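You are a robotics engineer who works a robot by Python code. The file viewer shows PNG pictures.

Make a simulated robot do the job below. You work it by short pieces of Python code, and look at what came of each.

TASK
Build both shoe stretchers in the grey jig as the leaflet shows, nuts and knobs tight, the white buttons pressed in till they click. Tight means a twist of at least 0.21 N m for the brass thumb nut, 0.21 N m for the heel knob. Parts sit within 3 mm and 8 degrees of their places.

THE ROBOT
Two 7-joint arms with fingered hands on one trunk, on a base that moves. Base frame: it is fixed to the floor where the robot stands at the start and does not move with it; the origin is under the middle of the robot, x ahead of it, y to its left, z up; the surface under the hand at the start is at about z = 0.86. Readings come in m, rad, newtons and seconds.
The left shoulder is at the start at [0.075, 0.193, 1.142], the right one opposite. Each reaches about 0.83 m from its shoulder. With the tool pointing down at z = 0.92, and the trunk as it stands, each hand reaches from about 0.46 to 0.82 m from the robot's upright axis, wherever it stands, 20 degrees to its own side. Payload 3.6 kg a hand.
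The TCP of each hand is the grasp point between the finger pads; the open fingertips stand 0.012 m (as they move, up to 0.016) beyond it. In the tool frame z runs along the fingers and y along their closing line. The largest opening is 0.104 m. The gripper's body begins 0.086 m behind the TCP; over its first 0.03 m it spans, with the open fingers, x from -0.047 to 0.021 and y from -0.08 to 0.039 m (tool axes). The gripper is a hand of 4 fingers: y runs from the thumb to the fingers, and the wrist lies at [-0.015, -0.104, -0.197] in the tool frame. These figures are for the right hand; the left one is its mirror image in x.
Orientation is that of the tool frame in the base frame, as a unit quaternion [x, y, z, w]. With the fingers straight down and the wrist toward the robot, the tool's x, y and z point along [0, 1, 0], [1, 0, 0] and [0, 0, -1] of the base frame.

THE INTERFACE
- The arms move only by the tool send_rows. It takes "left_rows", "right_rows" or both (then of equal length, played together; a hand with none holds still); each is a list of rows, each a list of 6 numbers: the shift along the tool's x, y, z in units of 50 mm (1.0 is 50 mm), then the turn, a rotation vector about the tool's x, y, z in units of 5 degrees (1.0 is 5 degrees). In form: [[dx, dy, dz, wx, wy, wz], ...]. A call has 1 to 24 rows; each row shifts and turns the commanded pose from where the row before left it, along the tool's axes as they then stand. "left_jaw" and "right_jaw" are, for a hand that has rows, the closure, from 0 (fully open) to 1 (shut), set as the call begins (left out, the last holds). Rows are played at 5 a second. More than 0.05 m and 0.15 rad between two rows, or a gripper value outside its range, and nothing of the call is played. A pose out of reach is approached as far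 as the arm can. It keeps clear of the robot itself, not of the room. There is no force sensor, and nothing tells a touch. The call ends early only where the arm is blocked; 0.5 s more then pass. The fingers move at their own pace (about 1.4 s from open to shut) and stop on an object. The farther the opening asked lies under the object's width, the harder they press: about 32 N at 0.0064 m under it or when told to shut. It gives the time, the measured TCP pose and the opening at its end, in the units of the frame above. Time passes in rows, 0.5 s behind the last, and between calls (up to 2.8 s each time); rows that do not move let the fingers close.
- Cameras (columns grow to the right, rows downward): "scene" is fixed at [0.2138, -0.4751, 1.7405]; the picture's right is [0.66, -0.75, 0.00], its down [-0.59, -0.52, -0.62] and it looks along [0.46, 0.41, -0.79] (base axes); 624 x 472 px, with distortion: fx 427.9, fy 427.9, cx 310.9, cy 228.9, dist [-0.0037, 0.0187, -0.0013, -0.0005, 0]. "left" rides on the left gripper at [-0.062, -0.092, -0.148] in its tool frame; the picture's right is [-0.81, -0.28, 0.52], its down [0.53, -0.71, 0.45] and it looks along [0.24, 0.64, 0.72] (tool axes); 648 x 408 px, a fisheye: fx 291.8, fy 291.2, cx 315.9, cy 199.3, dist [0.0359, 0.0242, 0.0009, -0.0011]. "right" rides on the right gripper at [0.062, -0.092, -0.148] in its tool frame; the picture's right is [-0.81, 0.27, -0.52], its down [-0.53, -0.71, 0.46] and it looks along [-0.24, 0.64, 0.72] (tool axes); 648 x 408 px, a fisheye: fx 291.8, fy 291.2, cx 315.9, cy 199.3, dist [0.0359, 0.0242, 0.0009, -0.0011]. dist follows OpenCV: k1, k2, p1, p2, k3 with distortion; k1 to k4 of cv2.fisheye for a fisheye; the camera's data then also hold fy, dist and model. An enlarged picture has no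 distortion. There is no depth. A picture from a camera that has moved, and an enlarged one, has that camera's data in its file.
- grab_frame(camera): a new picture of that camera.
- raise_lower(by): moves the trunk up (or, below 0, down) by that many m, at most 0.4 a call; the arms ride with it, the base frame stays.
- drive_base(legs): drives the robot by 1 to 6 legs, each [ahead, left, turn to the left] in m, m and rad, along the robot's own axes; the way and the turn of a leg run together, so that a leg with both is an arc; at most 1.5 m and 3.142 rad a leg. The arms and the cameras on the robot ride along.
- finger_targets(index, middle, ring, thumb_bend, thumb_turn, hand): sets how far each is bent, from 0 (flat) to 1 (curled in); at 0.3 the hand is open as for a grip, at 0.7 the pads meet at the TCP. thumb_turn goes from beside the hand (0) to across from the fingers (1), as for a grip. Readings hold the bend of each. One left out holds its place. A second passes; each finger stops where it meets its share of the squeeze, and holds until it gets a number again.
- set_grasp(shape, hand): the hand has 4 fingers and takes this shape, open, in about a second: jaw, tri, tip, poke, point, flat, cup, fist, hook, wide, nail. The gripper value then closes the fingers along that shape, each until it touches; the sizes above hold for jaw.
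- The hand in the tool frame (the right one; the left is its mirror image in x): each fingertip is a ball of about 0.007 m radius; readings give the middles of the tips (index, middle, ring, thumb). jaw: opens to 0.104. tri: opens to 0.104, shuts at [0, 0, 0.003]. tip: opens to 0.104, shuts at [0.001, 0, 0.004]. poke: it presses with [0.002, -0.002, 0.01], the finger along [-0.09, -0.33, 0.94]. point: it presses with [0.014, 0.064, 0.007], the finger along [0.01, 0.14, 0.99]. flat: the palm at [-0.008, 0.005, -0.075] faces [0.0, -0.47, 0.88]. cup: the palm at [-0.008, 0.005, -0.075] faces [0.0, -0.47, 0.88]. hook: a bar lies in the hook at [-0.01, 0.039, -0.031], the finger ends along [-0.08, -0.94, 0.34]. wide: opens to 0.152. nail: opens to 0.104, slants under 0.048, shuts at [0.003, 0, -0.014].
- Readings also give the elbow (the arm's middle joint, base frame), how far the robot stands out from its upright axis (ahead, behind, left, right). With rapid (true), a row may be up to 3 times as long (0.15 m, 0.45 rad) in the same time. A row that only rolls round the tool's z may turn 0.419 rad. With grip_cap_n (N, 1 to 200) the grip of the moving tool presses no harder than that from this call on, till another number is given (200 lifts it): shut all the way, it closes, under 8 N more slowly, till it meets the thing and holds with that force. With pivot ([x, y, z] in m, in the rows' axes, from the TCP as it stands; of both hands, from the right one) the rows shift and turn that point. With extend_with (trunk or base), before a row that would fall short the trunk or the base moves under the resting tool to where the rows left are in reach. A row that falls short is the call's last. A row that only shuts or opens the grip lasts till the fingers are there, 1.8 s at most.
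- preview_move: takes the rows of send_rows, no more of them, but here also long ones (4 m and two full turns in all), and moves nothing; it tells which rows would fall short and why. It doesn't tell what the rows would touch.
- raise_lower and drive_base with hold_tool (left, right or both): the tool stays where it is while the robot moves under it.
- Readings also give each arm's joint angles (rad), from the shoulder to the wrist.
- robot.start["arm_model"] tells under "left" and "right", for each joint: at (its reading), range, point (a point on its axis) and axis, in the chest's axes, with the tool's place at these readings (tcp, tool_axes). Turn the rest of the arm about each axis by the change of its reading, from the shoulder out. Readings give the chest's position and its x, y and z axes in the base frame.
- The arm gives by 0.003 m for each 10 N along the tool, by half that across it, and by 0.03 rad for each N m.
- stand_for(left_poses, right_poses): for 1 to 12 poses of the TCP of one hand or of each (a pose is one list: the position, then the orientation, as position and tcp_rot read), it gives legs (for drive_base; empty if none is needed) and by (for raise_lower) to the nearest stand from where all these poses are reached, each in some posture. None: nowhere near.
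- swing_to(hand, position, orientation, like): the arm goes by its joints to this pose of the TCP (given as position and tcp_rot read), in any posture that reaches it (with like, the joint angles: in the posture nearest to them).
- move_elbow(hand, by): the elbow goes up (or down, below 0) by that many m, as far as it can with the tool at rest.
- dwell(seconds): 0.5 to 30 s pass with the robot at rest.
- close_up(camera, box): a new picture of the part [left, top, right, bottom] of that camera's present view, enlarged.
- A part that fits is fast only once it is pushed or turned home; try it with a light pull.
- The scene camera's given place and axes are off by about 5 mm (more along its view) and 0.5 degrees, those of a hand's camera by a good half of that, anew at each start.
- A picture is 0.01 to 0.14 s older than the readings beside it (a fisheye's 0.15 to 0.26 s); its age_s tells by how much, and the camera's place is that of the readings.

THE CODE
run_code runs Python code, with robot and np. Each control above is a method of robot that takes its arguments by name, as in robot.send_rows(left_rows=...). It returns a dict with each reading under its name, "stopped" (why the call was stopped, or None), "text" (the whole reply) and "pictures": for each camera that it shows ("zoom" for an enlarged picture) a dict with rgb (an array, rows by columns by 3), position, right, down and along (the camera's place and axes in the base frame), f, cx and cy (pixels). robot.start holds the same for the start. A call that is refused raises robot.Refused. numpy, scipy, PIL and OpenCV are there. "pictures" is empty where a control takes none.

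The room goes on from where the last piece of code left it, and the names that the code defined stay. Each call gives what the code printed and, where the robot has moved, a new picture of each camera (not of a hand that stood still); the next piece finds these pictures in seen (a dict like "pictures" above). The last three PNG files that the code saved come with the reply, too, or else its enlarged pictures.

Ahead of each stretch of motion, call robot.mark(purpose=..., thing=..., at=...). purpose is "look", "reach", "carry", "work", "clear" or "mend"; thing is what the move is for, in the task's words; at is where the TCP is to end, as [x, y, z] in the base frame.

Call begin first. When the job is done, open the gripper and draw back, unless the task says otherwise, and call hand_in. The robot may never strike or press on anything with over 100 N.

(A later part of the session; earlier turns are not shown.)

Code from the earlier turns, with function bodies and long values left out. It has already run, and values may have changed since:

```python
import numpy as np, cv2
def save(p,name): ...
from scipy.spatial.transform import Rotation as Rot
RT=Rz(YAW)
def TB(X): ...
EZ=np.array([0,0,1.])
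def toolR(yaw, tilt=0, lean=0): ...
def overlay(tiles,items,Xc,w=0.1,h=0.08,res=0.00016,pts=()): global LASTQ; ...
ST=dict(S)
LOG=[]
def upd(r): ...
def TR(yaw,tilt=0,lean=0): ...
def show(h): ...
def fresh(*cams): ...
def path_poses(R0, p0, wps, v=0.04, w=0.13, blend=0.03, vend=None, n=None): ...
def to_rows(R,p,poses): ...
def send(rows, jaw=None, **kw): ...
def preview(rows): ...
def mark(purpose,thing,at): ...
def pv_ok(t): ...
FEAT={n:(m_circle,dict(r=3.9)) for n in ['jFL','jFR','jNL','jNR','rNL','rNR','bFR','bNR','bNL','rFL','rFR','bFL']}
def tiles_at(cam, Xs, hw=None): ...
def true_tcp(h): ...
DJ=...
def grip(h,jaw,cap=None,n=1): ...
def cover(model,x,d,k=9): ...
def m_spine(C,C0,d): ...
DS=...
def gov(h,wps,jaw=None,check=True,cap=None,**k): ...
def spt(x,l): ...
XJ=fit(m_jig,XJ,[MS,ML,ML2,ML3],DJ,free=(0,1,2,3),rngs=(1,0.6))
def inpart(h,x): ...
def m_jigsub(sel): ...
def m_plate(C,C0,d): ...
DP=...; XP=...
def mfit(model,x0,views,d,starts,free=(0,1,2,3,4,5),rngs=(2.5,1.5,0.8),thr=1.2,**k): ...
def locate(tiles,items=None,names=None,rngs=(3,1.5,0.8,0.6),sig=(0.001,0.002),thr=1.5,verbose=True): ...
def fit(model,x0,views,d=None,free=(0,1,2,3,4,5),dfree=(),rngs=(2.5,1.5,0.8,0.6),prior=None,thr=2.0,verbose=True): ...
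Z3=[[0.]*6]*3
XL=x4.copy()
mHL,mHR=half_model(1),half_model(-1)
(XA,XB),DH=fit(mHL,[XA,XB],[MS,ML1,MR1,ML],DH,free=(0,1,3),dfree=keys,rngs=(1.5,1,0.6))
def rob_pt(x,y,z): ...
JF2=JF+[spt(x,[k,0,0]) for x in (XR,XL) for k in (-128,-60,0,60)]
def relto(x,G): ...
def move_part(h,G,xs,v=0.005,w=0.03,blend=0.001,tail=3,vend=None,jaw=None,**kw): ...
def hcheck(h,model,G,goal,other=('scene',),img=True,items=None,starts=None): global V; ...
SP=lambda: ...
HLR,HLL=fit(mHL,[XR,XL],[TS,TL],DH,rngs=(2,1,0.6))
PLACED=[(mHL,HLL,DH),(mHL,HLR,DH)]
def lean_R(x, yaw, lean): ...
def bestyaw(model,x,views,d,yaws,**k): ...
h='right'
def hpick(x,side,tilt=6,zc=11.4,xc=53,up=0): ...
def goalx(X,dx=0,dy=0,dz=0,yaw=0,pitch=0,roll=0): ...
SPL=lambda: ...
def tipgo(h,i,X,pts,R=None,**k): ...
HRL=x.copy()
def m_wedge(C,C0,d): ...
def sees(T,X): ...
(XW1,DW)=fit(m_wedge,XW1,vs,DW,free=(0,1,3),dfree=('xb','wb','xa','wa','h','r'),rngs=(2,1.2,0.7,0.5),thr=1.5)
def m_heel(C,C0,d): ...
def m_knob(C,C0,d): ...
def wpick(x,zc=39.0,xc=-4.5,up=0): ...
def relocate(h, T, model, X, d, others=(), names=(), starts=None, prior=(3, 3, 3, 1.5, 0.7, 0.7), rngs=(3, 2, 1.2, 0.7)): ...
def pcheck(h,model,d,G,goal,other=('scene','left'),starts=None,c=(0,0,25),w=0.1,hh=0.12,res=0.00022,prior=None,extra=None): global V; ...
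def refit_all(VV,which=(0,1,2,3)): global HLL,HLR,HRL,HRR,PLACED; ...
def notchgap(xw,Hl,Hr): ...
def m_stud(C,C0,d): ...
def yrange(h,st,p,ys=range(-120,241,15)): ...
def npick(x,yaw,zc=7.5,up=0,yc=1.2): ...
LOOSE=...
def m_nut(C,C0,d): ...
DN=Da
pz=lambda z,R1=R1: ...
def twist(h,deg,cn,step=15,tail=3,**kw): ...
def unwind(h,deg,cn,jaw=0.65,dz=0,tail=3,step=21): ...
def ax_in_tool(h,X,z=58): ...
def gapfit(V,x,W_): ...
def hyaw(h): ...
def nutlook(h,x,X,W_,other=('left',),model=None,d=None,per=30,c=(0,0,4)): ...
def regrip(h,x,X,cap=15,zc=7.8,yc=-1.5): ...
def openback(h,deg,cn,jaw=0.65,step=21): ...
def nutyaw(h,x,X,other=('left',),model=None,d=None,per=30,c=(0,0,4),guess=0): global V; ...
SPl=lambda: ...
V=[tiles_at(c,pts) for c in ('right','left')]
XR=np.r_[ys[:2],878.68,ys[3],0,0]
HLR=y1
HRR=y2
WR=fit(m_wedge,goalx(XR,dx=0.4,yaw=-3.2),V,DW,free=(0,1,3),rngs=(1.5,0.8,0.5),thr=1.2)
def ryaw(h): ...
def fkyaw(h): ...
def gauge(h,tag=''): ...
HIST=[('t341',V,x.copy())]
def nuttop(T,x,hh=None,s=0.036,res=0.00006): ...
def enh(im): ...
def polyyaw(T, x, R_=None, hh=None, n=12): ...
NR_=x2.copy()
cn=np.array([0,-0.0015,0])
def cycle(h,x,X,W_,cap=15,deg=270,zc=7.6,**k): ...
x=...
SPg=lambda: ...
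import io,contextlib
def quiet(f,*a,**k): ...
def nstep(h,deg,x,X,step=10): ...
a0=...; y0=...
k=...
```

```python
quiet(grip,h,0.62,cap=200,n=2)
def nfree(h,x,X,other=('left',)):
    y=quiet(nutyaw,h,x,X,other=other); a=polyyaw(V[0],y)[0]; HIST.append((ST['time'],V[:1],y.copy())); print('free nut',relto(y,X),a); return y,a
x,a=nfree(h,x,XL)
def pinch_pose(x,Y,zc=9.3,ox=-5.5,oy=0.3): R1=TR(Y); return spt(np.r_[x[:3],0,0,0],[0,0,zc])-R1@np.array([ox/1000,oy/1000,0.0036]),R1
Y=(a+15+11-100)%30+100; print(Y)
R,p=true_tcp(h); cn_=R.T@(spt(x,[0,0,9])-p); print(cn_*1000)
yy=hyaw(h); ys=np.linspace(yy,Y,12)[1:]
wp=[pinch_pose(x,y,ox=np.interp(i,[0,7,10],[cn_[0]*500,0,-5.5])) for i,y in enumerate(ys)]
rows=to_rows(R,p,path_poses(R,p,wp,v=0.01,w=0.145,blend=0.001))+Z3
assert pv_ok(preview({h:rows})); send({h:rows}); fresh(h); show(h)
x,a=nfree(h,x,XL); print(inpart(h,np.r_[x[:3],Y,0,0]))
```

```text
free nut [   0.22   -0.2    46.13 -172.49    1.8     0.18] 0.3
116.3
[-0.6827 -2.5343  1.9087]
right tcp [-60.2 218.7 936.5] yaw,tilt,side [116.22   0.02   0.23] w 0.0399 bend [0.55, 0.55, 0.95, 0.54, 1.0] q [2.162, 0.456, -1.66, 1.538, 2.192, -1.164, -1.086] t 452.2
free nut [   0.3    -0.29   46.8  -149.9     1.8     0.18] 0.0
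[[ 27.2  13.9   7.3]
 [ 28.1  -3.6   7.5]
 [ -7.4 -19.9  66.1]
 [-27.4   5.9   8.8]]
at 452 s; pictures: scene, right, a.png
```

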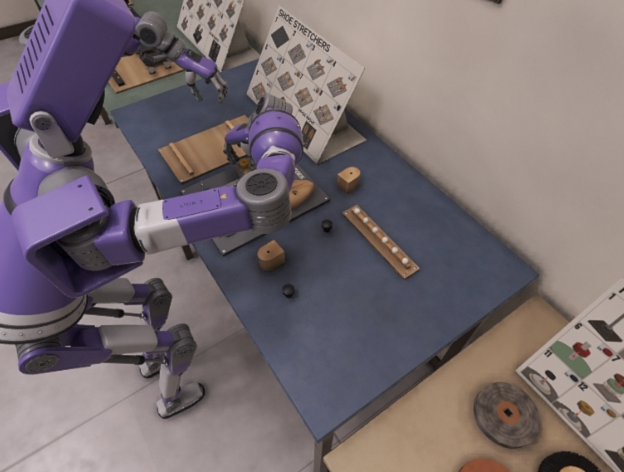

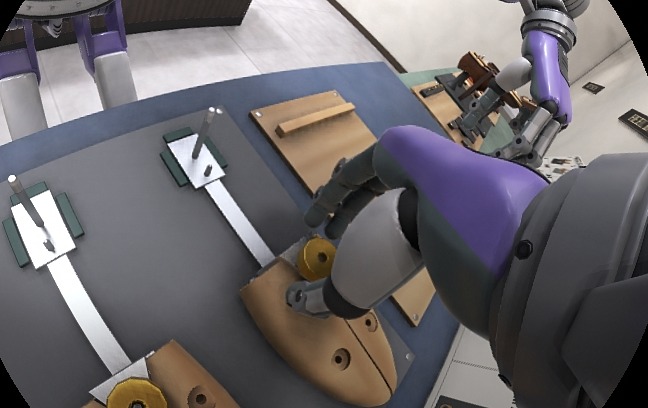

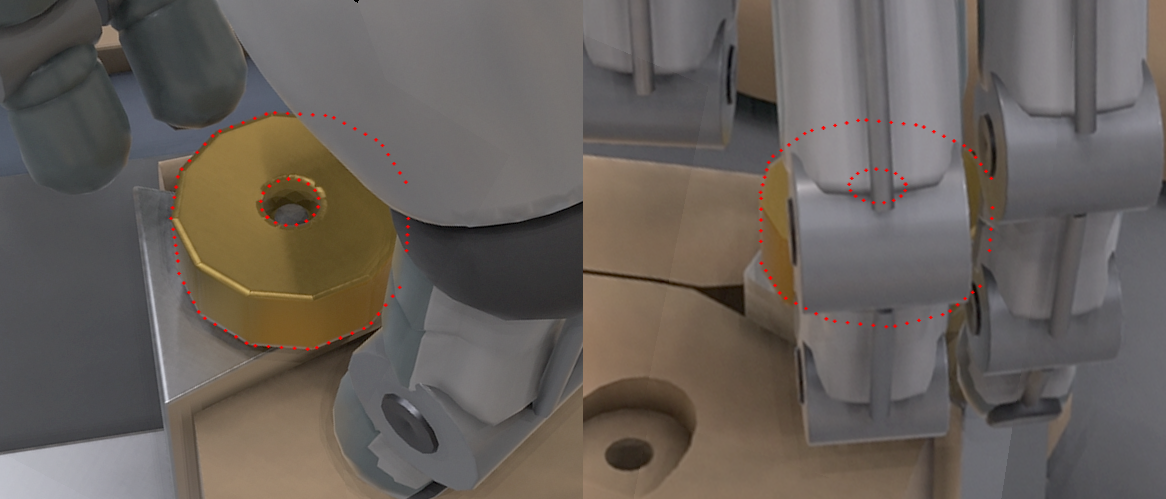

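```python
x[2]=878.68+45.9; x[4:]=0
r=upd(robot.finger_targets(middle=0.68,thumb_bend=0.73,hand=h)); upd(robot.dwell(seconds=0.5)); show(h)
cn=ax_in_tool(h,np.r_[x[:2],878.68,0,0,0],54); print(cn*1000)
nstep(h,0,x,XL); print(inpart(h,np.r_[HIST[-1][2][:3],hyaw(h),0,0]))
nstep(h,8,x,XL,step=8); print(inpart(h,np.r_[HIST[-1][2][:3],hyaw(h),0,0]))
save(np.hstack([nuttop(t[1][0],t[2])[0:600,0:600] for t in HIST[-3:]]),'b.png')
```

```text
right tcp [-58.3 218.5 939.3] yaw,tilt,side [116.11   0.33  -0.15] w 0.0163 bend [0.55, 0.52, 0.95, 0.73, 1.0] q [2.166, 0.461, -1.656, 1.539, 2.194, -1.162, -1.087] t 454.0
[-5.6244 -0.1144  4.2617]
hand 116.0 nut 10.6 diff 14.6 [1.2 0.6] [[8.2, 27.1, 4.3], [-13.7, 25.9, 8.8], [2.1, -4.6, 3.3]]
[[ 24.9  13.8   8.7]
 [ 23.7  -8.1   4.1]
 [ -9.8 -20.   67.3]
 [ -6.8   7.7   9.5]]
hand 108.1 nut 4.4 diff 16.3 [-0.6  1.5] [[8.2, 27.1, 4.3], [-13.6, 27.2, 9.4], [-0.2, -3.9, 2.0]]
[[ 23.6  13.    9.6]
 [ 23.7  -8.7   4.4]
 [-11.3 -20.7  68.1]
 [ -7.4   4.6  11.6]]
at 455 s; pictures: scene, right, b.png
```

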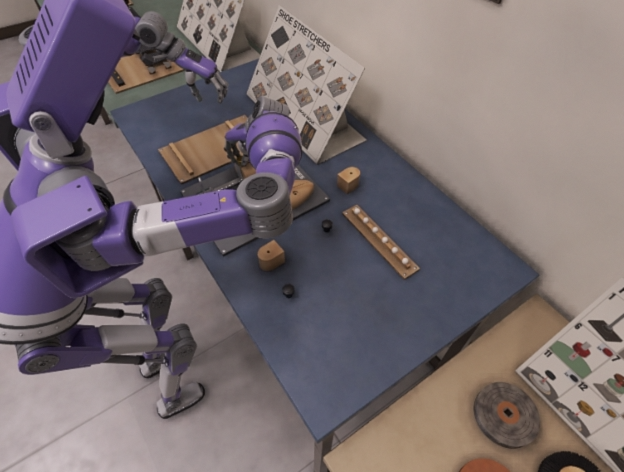

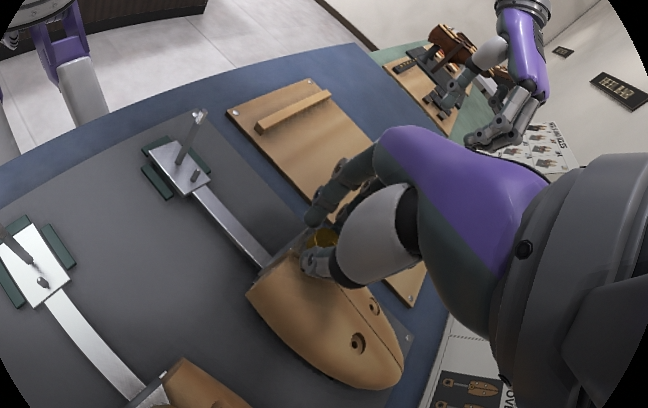

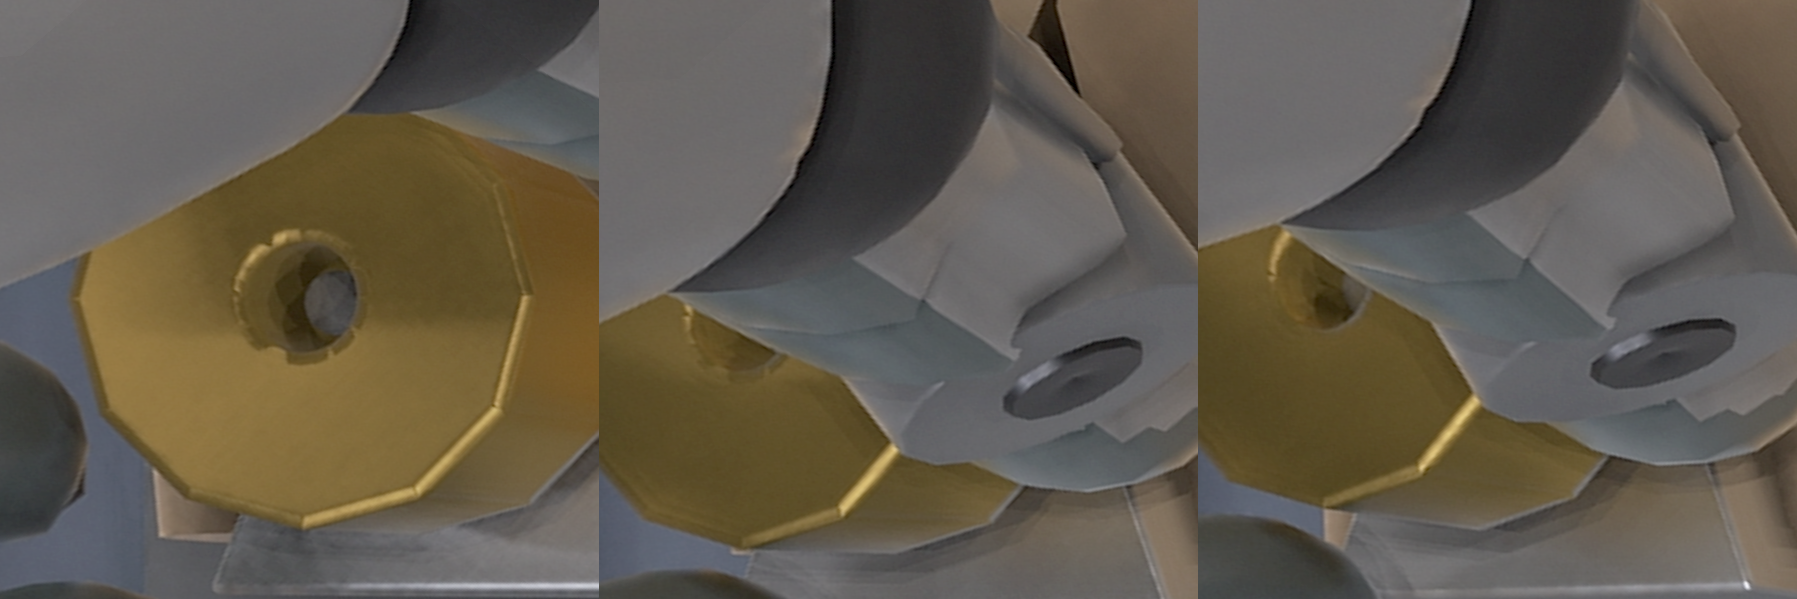

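```python
fresh('right','left','scene')
pts=JF2+[spt(XL,[a,b,20]) for a in (-140,-100,-10,30,80,130) for b in (-30,30)]
V=[tiles_at(c,pts) for c in ('right','left')]
SPr=lambda: [(m_plate,XP,DP),(m_spine,XR,DS),(m_jigsub(('R3','R5','R1','L1','L5','L4')),XJ,DJ),(mHL,HLR,DH),(mHR,HRR,DH),(m_wedge,WR,DW),(m_nut,NR_,DN)]+LOOSE()
for T in V[:2]: locate(T,SPr(),[n for n in FEAT if n[0] in 'jr'],rngs=(4,2.5,1.5,0.8,0.6))
st=[np.r_[0,dy,dz,0,0,r] for dy in (0,2) for dz,r in ((3,-8),(4.2,-10),(5,-12),(6,-14))]
ys=mfit(m_spine,XL,V,DS,st); print(relto(ys,XL))
y1=mfit(mHL,HLL,V,DH,st); print(relto(y1,XL)); y2=mfit(mHR,HRL,V,DH,st); print(relto(y2,XL))
save(np.vstack([overlay(v,[(m_spine,ys,DS),(mHL,y1,DH),(mHR,y2,DH)],spt(XL,[-10,0,20]),0.32,0.16,0.0003) for v in V]),'a.png')
```

```text
locate r142 [ 0.1 -1.4  0.9  3.9 -0.8 -0.3] 220/337 in true tcp [-60.8 220.5 940.3]
locate l111 [1.4 1.1 0.7 0.6 0.5 1.7] 572/1274 in true tcp [-34.6 451.7 998.6]
fit [[-55.81, 223.69, 882.24, 0.26, 0.09, -9.97]] {} ['129/315 in, med 0.14', '149/315 in, med 0.19']
[ 0.36  1.23  3.56  0.19  0.09 -9.97]
fit [[-55.37, 224.43, 883.03, -0.16, 0.12, -9.2]] {} ['75/150 in, med 0.10', '201/208 in, med 0.07']
[ 0.8   1.98  4.36 -0.22  0.12 -9.2 ]
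fit [[-56.36, 224.39, 883.03, -0.06, 0.06, -10.89]] {} ['141/154 in, med 0.08', '86/158 in, med 0.11']
[ -0.18   1.94   4.35  -0.12   0.06 -10.89]
at 455 s; pictures: a.png
```

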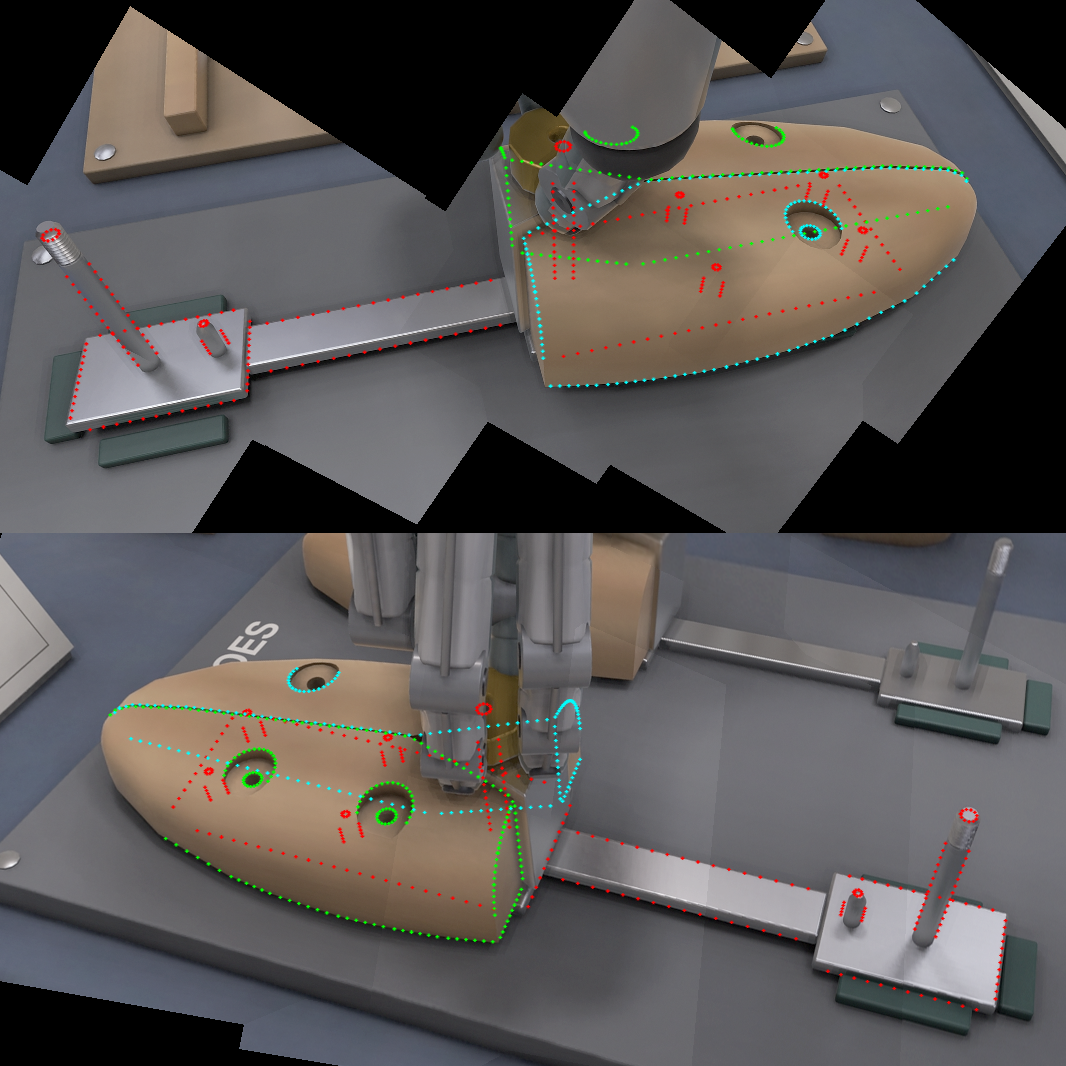

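```python
mark('mend','shoe stretcher',true_tcp(h)[1])
upd(robot.finger_targets(thumb_bend=0.645,hand=h)); print(ST[h+'_fingertips'])
grip(h,0.6,n=3)
fresh('right','left','scene')
V=[tiles_at(c,pts) for c in ('right','left')]
for T in V[:2]: locate(T,SPr(),[n for n in FEAT if n[0] in 'jr'],rngs=(4,2.5,1.5,0.8,0.6))
st=[np.r_[dx,dy,0,0,0,0] for dy in (0,1) for dx in (0,-1,1)]
ys=mfit(m_spine,XL,V,DS,st); print(relto(ys,XL))
y1=mfit(mHL,HLL,V,DH,st); print(relto(y1,XL)); y2=mfit(mHR,HRL,V,DH,st); print(relto(y2,XL))
x=mfit(m_nut,goalx(XL,dz=45.9),V[:1],DN,[np.r_[dx,0,0,dy,0,0] for dy in (0,8,-8,15) for dx in (0,-1)],free=(0,1,3),prior=[3,3,3,8,1,1]); print(relto(x,XL),polyyaw(V[0],x))
HIST.append((ST['time'],V[:1],x.copy()))
save(np.vstack([overlay(v,[(m_spine,ys,DS),(mHL,y1,DH),(mHR,y2,DH),(m_nut,x,DN)],spt(XL,[-10,0,20]),0.32,0.16,0.0003) for v in V]),'a.png')
save(np.hstack([nuttop(t[1][0],t[2]) for t in (HIST[-4],HIST[-1])]),'b.png')
```

```text
[[0.0082, 0.0271, 0.0043], [-0.0136, 0.0272, 0.0094], [-0.0253, -0.0073, -0.0547], [-0.0022, -0.0179, 0.0028]]
right tcp [-60.1 219.9 936.2] yaw,tilt,side [108.3    0.12   0.11] w 0.0424 bend [0.54, 0.54, 0.95, 0.53, 1.0] q [2.178, 0.496, -1.679, 1.613, 2.142, -1.063, -0.932] t 457.6
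[[0.0089, 0.0277, 0.0048], [-0.0089, 0.028, 0.0043], [-0.0253, -0.0073, -0.0547], [0.0, -0.0291, 0.0036]]
locate r143 [-0.8 -0.6 -0.3  2.3 -0.4 -1. ] 209/344 in true tcp [-60.5 221.2 937.2]
locate l112 [ 1.2 -0.4  1.3 -1.3 -1.3  0.1] 589/1288 in true tcp [-34.4 451.8 998.2]
fit [[-55.35, 222.78, 878.17, 0.21, -0.04, 0.28]] {} ['119/315 in, med 0.18', '131/315 in, med 0.13']
[ 0.83  0.33 -0.51  0.15 -0.04  0.28]
fit [[-55.33, 223.82, 878.91, -0.13, 0.16, 0.14]] {} ['65/156 in, med 0.15', '204/214 in, med 0.06']
[ 0.85  1.36  0.23 -0.19  0.16  0.14]
fit [[-55.75, 223.93, 878.74, -0.22, 0.12, 0.17]] {} ['116/148 in, med 0.08', '79/158 in, med 0.06']
[ 0.43  1.47  0.06 -0.29  0.12  0.17]
fit [[-55.55, 222.9, 924.58, 0.55, 0.0, 0.0]] {} ['70/88 in, med 0.09']
[ 0.62  0.44 45.9   0.49  0.    0.  ] (np.float32(0.5), np.float32(0.57))
at 458 s; pictures: scene, right, a.png, b.png
```

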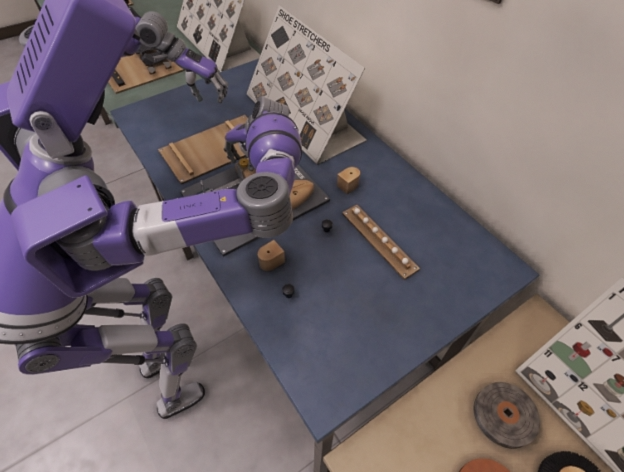

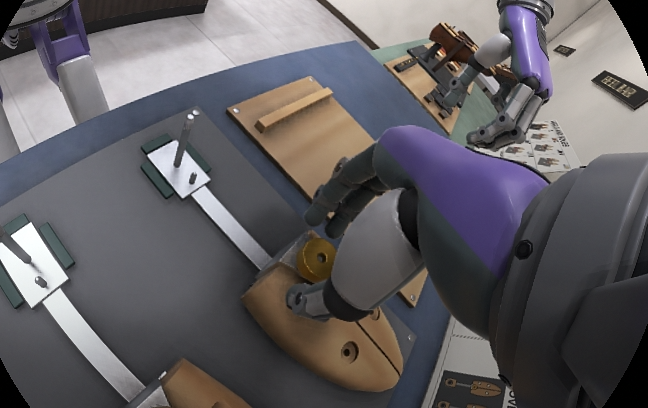

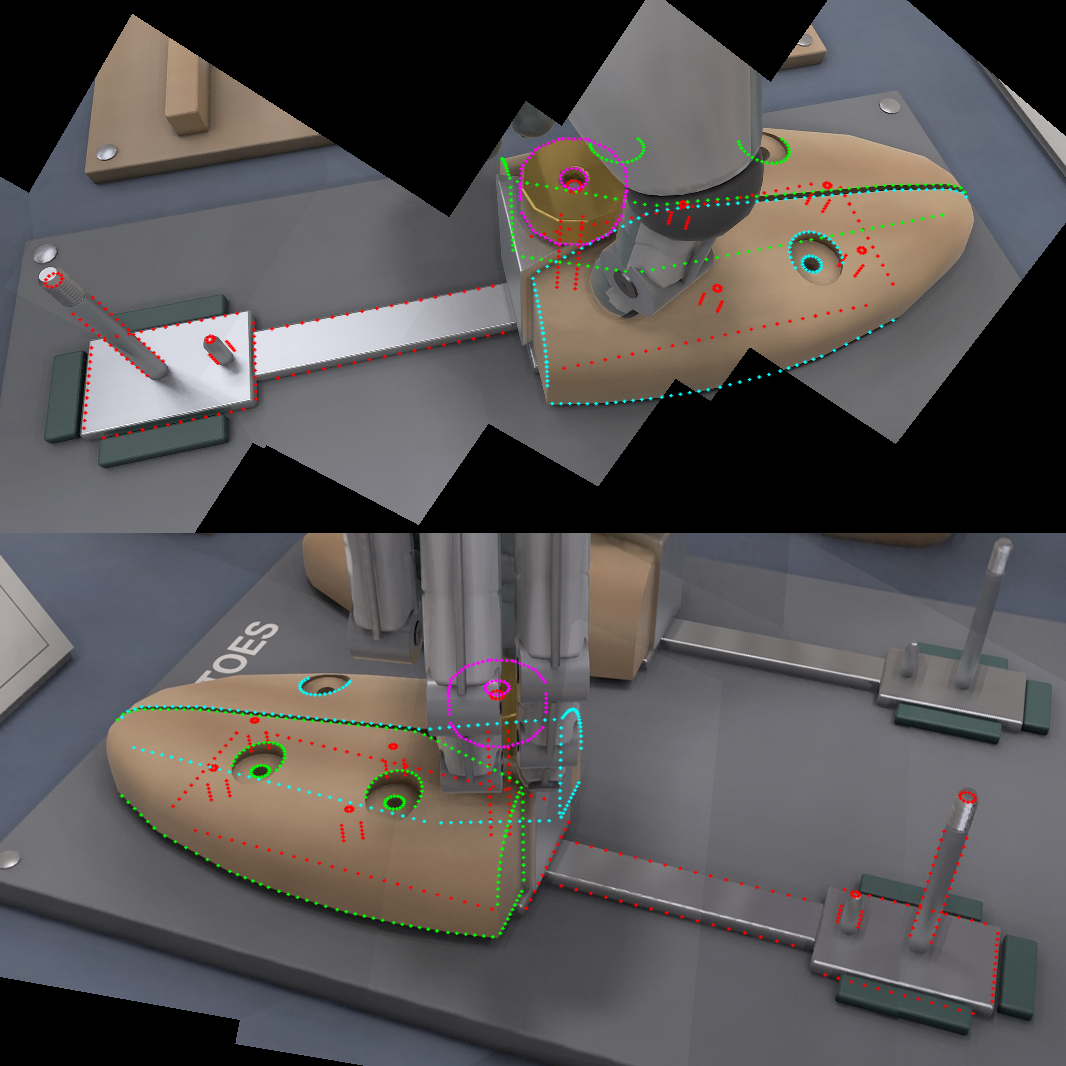

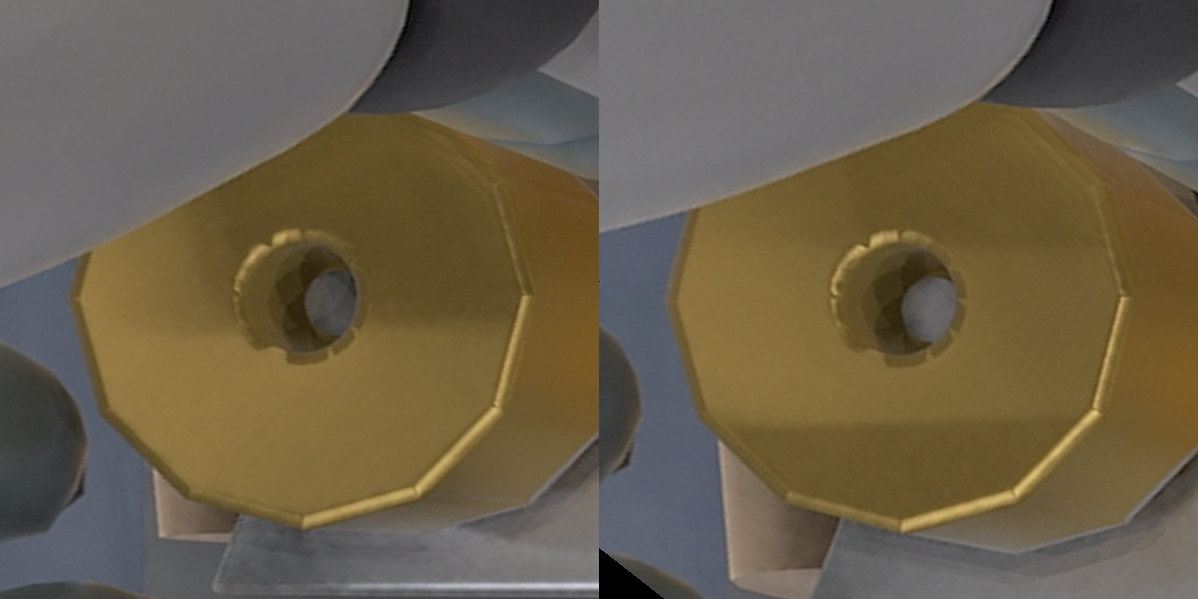

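```python
XL=np.r_[ys[:2],878.68,ys[3],0,0]; XL[:2]=(XL[:2]+x[:2])/2; HLL=y1; HRL=y2
WL=fit(m_wedge,goalx(XL),V,DW,free=(0,1,3),rngs=(1.5,0.8,0.5),thr=1.2); print(relto(WL,XL))
PLACED[:]=[(mHL,HLL,DH),(mHR,HRL,DH),(mHL,HLR,DH),(mHR,HRR,DH),(m_wedge,WL,DW),(m_wedge,WR,DW),(m_nut,NR_,DN)]
for r in LOG[-22:]:
    Rr=Rot.from_quat(r['right_tcp_rot']).as_matrix(); print(r['time'],np.round(TB(r['right_position'])*1000,1),np.round(Rot.from_matrix(RT.T@Rr@toolR(0).T).as_euler('ZYX',degrees=True),2),r['right_width'])
mark('work','brass thumb nut',spt(x,[0,0,11]))
p1,R1=pinch_pose(x,108,zc=8.0,ox=-1.0,oy=-0.3); R,p=true_tcp(h)
send({h:to_rows(R,p,path_poses(R,p,[(p1,R1)],v=0.004))+Z3}); fresh(h)
nstep(h,0,x,XL); print(inpart(h,np.r_[HIST[-1][2][:3],hyaw(h),0,0]))
grip(h,0.85,cap=200,n=3)
cn=ax_in_tool(h,np.r_[x[:2],878.68,0,0,0],54); nstep(h,0,x,XL); cn=ax_in_tool(h,np.r_[x[:2],878.68,0,0,0],54); print(cn*1000, HIST[-1][2])
save(nuttop(HIST[-1][1][0],HIST[-1][2]),'b.png')
```

```text
fit [[-55.24, 223.38, 878.68, 0.26, 0.0, 0.0]] {} ['64/114 in, med 0.18', '51/128 in, med 0.25']
[0.21 0.54 0.   0.05 0.   0.  ]
430.1 [-56.7 221.6 934.7] [163.07  -0.12   0.46] 0.0201
431.5 [-56.8 223.  936.2] [138.23   0.09   0.51] 0.02
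432.9 [-56.6 223.1 936. ] [113.     0.08   0.47] 0.0199
434.2 [-55.7 223.9 935.2] [88.19  0.18  0.44] 0.019
435.9 [-55.5 223.8 935. ] [63.29  0.55  0.16] 0.0198
437.3 [-53.3 222.8 934.9] [38.32  0.16  0.03] 0.0189
438.4 [-55.4 222.  935. ] [18.37  0.41 -0.23] 0.019
439.1 [-55.5 221.9 934.8] [18.45  0.49 -0.14] 0.0185
440.2 [-55.1 221.9 934.7] [-1.77  0.14 -0.18] 0.0177
441.4 [-54.3 220.6 934.8] [-21.5    0.21  -0.41] 0.0177
442.0 [-54.6 220.2 934.8] [-21.5    0.21  -0.41] 0.0165
442.9 [-54.4 219.6 935. ] [-39.49   0.03  -0.47] 0.0158
443.8 [-60.8 218.7 935.6] [-57.3   -0.1   -0.83] 0.0141
444.9 [-60.3 217.2 935.4] [-76.06  -0.46  -0.57] 0.0073
446.1 [-54.3 219.8 935. ] [-75.83  -0.23  -0.46] 0.04
451.4 [-59.6 219.9 937.9] [112.89  -0.13   0.22] 0.0399
452.2 [-60.2 218.7 936.5] [116.22  -0.02   0.23] 0.0399
453.4 [-57.9 218.3 939.4] [116.22  -0.22  -0.14] 0.0155
454.0 [-58.3 218.5 939.3] [116.11  -0.33  -0.15] 0.0163
454.9 [-59.5 220.1 940.1] [108.3   -0.46  -0.02] 0.0166
456.2 [-59.8 219.8 936.8] [108.18  -0.12   0.11] 0.0311
457.6 [-60.1 219.9 936.2] [108.3   -0.12   0.11] 0.0424
hand 107.8 nut 0.3 diff 12.5 [0.  0.1] [[8.9, 27.7, 4.8], [-8.9, 28.0, 4.3], [0.0, -29.1, 3.6]]
[[ 27.8  11.4   7.3]
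 [ 28.1  -6.4   7.8]
 [ -7.1 -22.6  67. ]
 [-29.    2.5   8.6]]
right tcp [-59.1 221.7 936.9] yaw,tilt,side [107.72  -0.12  -0.11] w 0.017 bend [0.66, 0.63, 1.0, 0.61, 1.0] q [2.18, 0.492, -1.681, 1.613, 2.133, -1.056, -0.918] t 460.5
[[0.01, 0.013, 0.0026], [-0.0092, 0.0176, 0.0034], [-0.0249, -0.006, -0.064], [0.0013, -0.017, 0.0019]]
hand 107.9 nut 0.0 diff 12.1 [0.1 0.2] [[10.0, 13.0, 2.6], [-9.2, 17.6, 3.4], [1.3, -17.0, 1.9]]
[-4.0453  0.2513  3.6187] [-55.3801 223.0192 924.5786   0.2967   0.       0.    ]
at 461 s; pictures: scene, right, b.png
```

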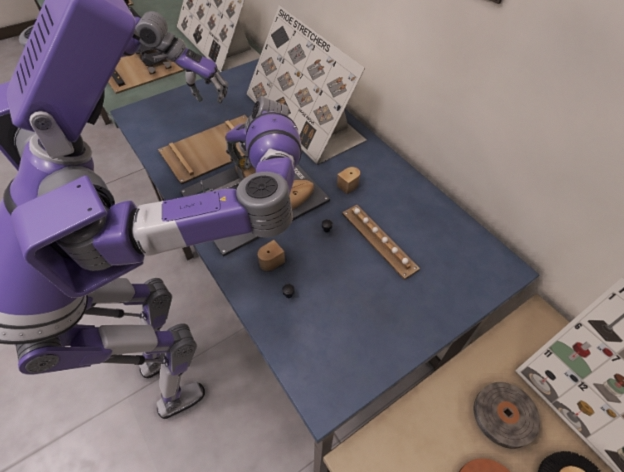

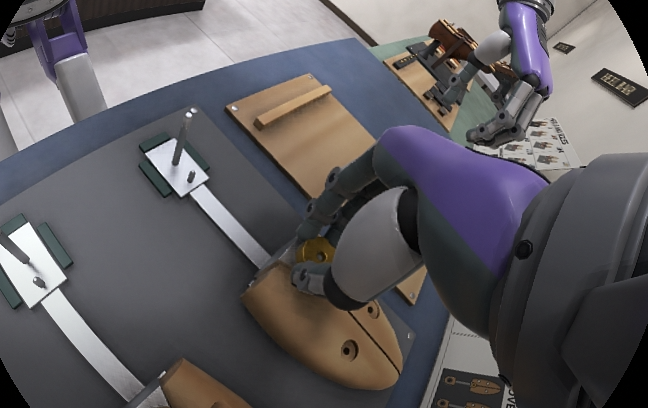

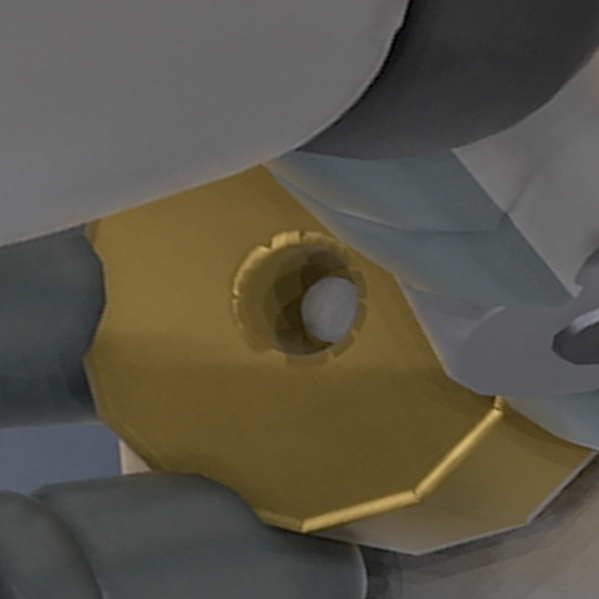

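```python
cn=np.array([-0.0025,0,0])
nstep(h,36,x,XL,step=18); show(h)
save(np.hstack([nuttop(t[1][0],t[2]) for t in HIST[-2:]]),'b.png')
```

```text
hand 72.9 nut 29.7 diff 16.8 [-0.   0.3] [[8.5, 12.8, 4.4], [-9.2, 17.6, 3.7], [-3.3, -18.7, 2.9]]
right tcp [-57.8 223.8 937.2] yaw,tilt,side [72.6 -0.   0. ] w 0.0179 bend [0.66, 0.61, 1.0, 0.62, 1.0] q [2.428, 0.548, -1.983, 1.904, 1.766, -0.616, -0.002] t 462.0
at 462 s; pictures: scene, right, b.png
```

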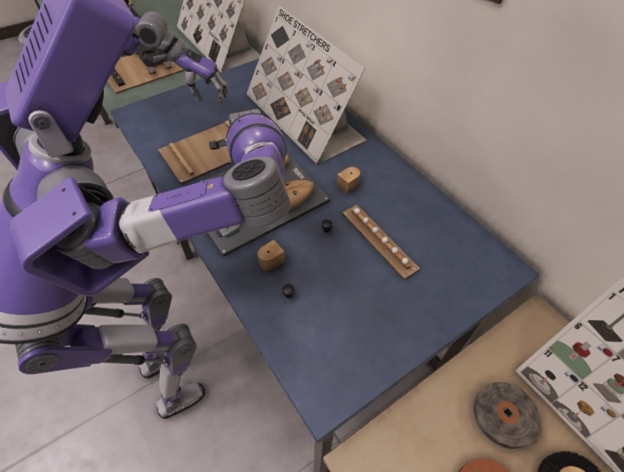

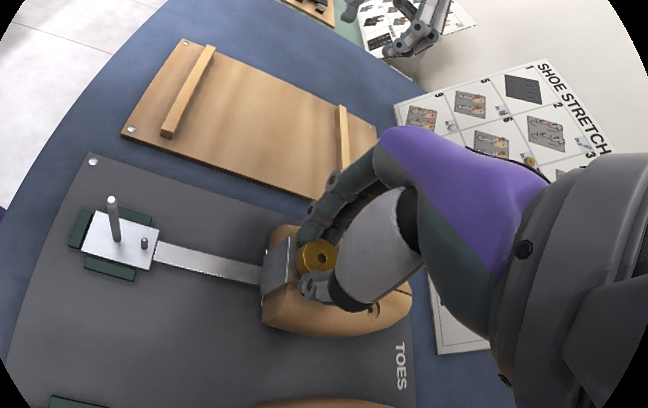

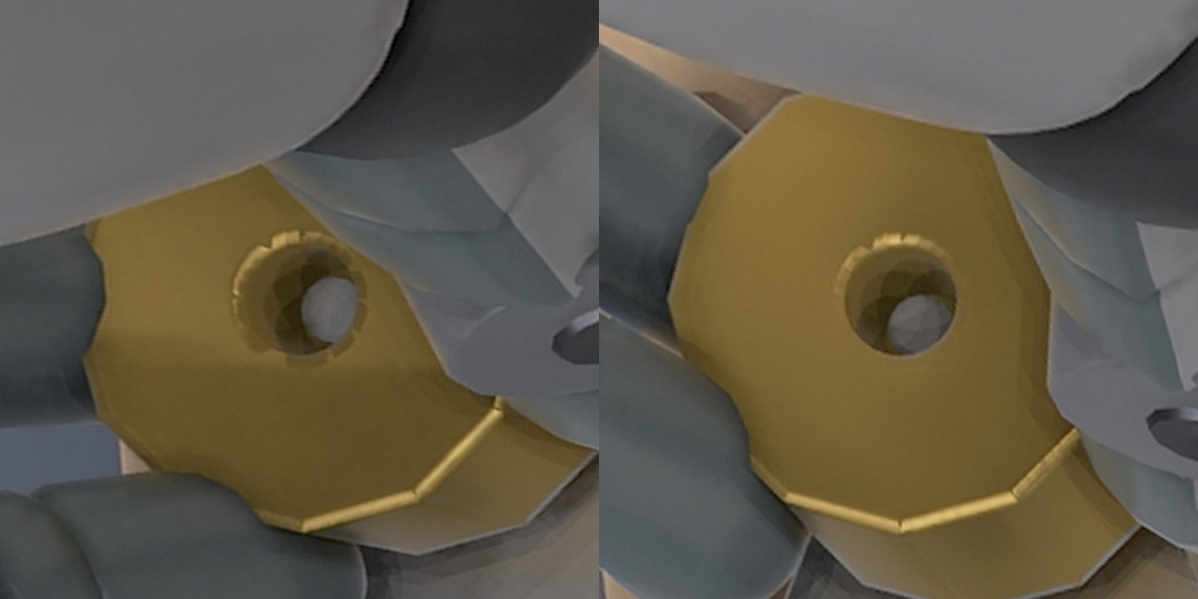

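```python
grip(h,1.0,cap=200,n=1); nstep(h,0,x,XL)
nstep(h,26,x,XL,step=13); show(h); ya=(hyaw(h),ryaw(h),fkyaw(h))
grip(h,0.6,n=2); nstep(h,0,x,XL); print('lag',np.round(np.array(ya)-[hyaw(h),ryaw(h),fkyaw(h)],2))
save(np.hstack([nuttop(t[1][0],t[2]) for t in HIST[-3:]]),'b.png')
```

```text
right tcp [-57.6 223.8 937. ] yaw,tilt,side [72.35 -0.    0.  ] w 0.0143 bend [0.67, 0.62, 1.0, 0.62, 1.0] q [2.429, 0.548, -1.984, 1.904, 1.763, -0.614, 0.005] t 462.8
[[0.0089, 0.0116, 0.0026], [-0.0052, 0.0161, 0.0033], [-0.0244, -0.0044, -0.0664], [-0.0039, -0.0181, 0.0022]]
hand 72.4 nut 29.9 diff 17.5 [-0.1  0.2] [[8.9, 11.6, 2.6], [-5.2, 16.1, 3.3], [-3.9, -18.1, 2.2]]
hand 47.1 nut 21.1 diff 4.0 [ 0.2 -0.3] [[9.4, 10.7, 2.3], [-11.0, 17.4, 3.4], [-7.2, -17.2, 1.4]]
right tcp [-58.6 224.  936.2] yaw,tilt,side [47.07 -0.    0.  ] w 0.0136 bend [0.68, 0.63, 1.0, 0.62, 1.0] q [2.541, 0.487, -2.084, 2.053, 1.227, -0.667, 0.963] t 463.9
right tcp [-56.2 222.8 935.4] yaw,tilt,side [46.09 -0.04 -0.16] w 0.0426 bend [0.54, 0.54, 0.95, 0.53, 1.0] q [2.539, 0.485, -2.084, 2.051, 1.216, -0.677, 0.983] t 465.5
[[0.0096, 0.0284, 0.0037], [-0.009, 0.028, 0.0037], [-0.0247, -0.0072, -0.0564], [-0.0009, -0.029, 0.0029]]
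hand 46.1 nut 22.8 diff 6.7 [ 0.4 -0.3] [[9.6, 28.4, 3.7], [-9.0, 28.0, 3.7], [-0.9, -29.0, 2.9]]
lag [1.   0.98 0.93]
at 466 s; pictures: scene, right, b.png
```

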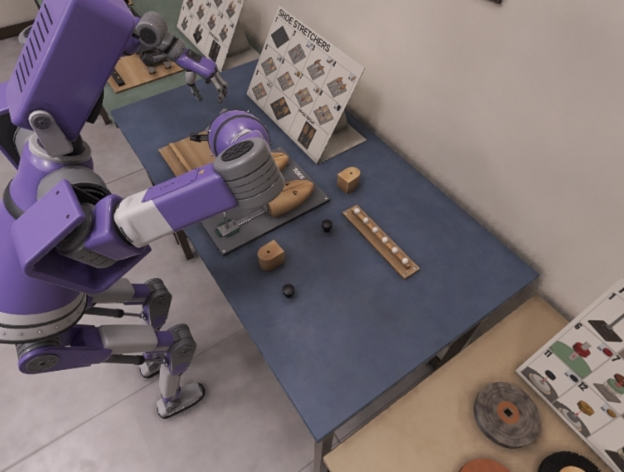

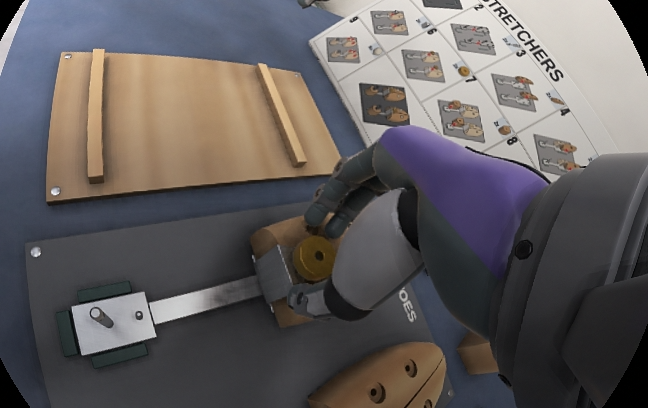

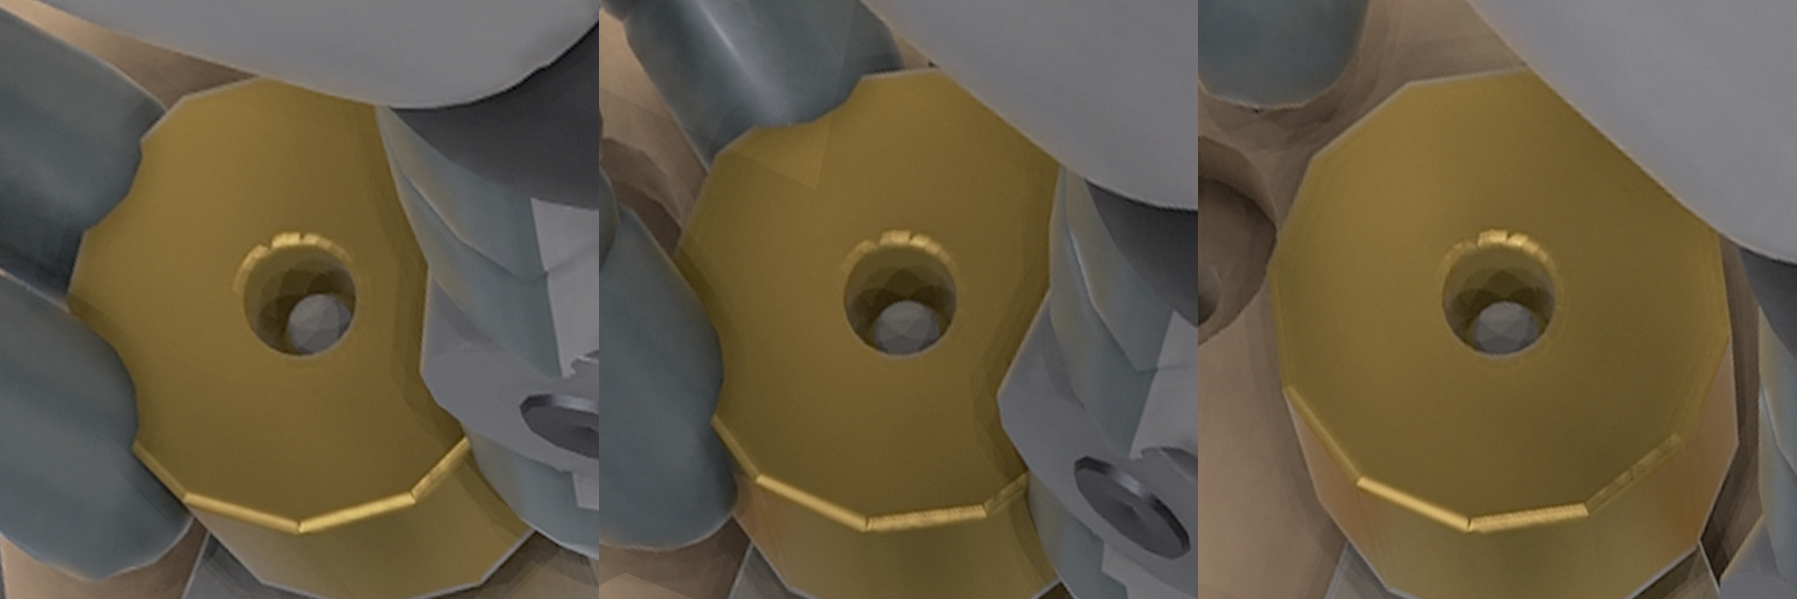

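```python
NL_=HIST[-1][2].copy(); NL_[3]=22.5; PLACED.append((m_nut,NL_,DN))
x=NR_.copy(); x[2]=878.68+45.9; x[3:]=[3.5,0,0]
p1,R1=pinch_pose(x,108.5,zc=8.2,ox=-2.0,oy=-0.8); R,p=true_tcp(h)
mark('reach','brass thumb nut',p1)
gov(h,[(p+EZ*0.028,None),(p1+EZ*0.03,R1),(p1+EZ*0.014,R1)],v=0.025,w=0.14,blend=0.015,vend=0.005); upd(robot.dwell(seconds=0.5))
SPg=lambda: [it for it in SP() if it[1] is not NR_]+LOOSE()
nstep(h,0,x,XR); x=HIST[-1][2].copy(); print(inpart(h,np.r_[x[:3],108.5,0,0]))
p1,R1=pinch_pose(x,108.5,zc=8.2,ox=-2.0,oy=-0.8); R,p=true_tcp(h)
send({h:to_rows(R,p,path_poses(R,p,[(p1,R1)],v=0.006))+Z3}); fresh(h)
nstep(h,0,x,XR); print(inpart(h,np.r_[HIST[-1][2][:3],hyaw(h),0,0]))
save(nuttop(HIST[-1][1][0],HIST[-1][2]),'b.png')
```

```text
right tcp [-60.8  88.6 948.9] yaw,tilt,side [108.41  -0.     0.  ] w 0.0428 bend [0.54, 0.54, 0.95, 0.53, 1.0] q [2.276, 0.822, -1.763, 1.698, 2.267, -1.189, -1.173] t 468.4
hand 108.2 nut 3.6 diff 15.4 [-0.2  0.7] [[9.6, 28.4, 3.7], [-9.0, 28.0, 3.7], [0.5, -29.6, 2.9]]
[[ 28.4  13.9  22.4]
 [ 28.   -4.7  22.4]
 [ -7.5 -21.1  81.6]
 [-29.6   5.   23. ]]
hand 108.2 nut 3.7 diff 15.5 [-0.1  0.4] [[9.6, 28.4, 3.7], [-9.0, 28.0, 3.7], [0.5, -29.6, 2.9]]
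[[ 30.3  10.6   7.8]
 [ 29.9  -8.    7.8]
 [ -5.5 -24.6  67. ]
 [-27.7   1.5   8.4]]
at 470 s; pictures: scene, right, b.png
```

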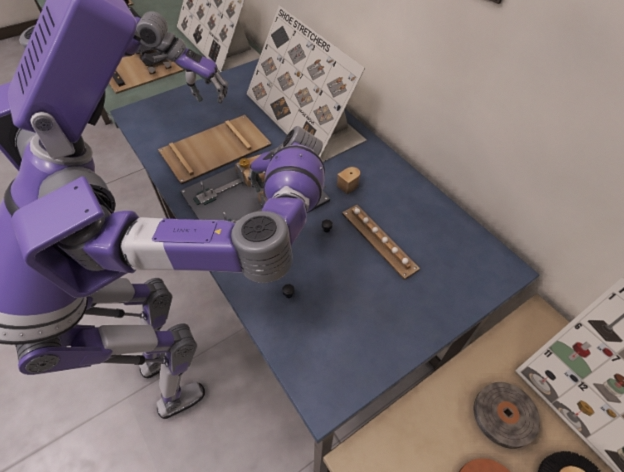

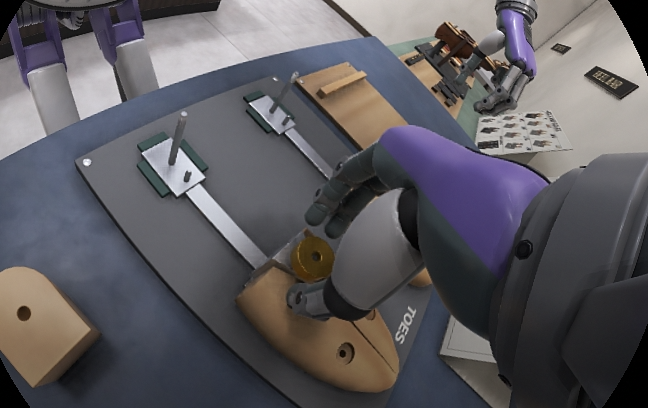

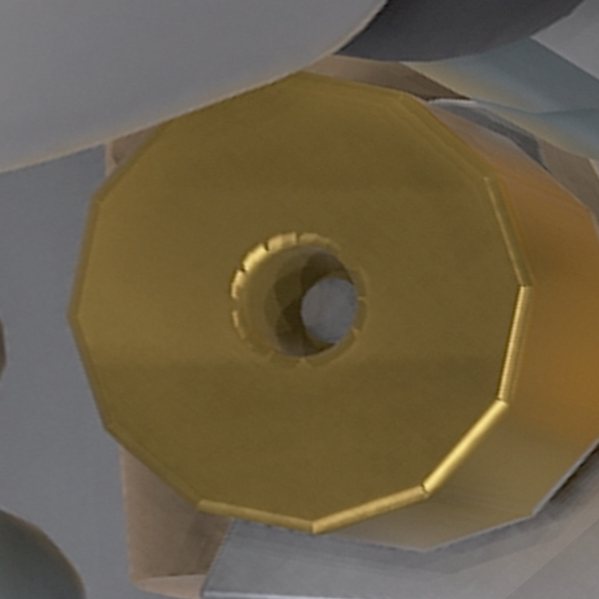

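```python
mark('work','brass thumb nut',true_tcp(h)[1])
send({h:[[1.6/50,-1.4/50,0,0,0,0]]+[[0.]*6]*6},{h:1.0},grip_cap_n=200); fresh(h); show(h)
nstep(h,0,x,XR); print(ax_in_tool(h,np.r_[HIST[-1][2][:2],878.68,0,0,0],54)*1000)
cn=np.array([-0.0027,0,0]); yf=108.2
for k in range(2):
    a,yy=nstep(h,25,x,XR,step=13); yf-=25; c=ax_in_tool(h,np.r_[HIST[-1][2][:2],878.68,0,0,0],54)*1000; print('lag %.2f'%(yy-yf),c)
    tp=np.array(ST[h+'_fingertips'])*1000
    if tp[3,0]-c[0]<-5.5 or tp[1,1]<11 or tp[0,1]<7: break
save(np.hstack([nuttop(t[1][0],t[2]) for t in HIST[-3:]]),'b.png')
```

```text
right tcp [-57.6  87.6 936.2] yaw,tilt,side [108.3  -0.    0. ] w 0.0189 bend [0.65, 0.63, 0.98, 0.62, 1.0] q [2.246, 0.819, -1.765, 1.691, 2.25, -1.171, -1.183] t 472.2
hand 108.2 nut 3.2 diff 15.0 [-0.1  0.4] [[8.7, 14.2, 2.3], [-9.5, 16.5, 3.4], [0.4, -17.2, 2.6]]
[-2.8215 -0.1463  4.0104]
hand 83.2 nut 3.1 diff 9.9 [-0.   1.9] [[9.2, 13.5, 3.1], [-13.7, 17.8, 3.1], [-6.1, -13.9, 1.6]]
lag -0.02 [-2.7712  2.7519  4.3883]
hand 59.4 nut 11.1 diff 11.7 [1.2 2.3] [[10.0, 11.3, 3.0], [-16.0, 15.0, 2.2], [-6.1, -14.8, 1.7]]
lag 1.22 [-5.322   2.0531  3.6223]
at 475 s; pictures: scene, right, b.png
```

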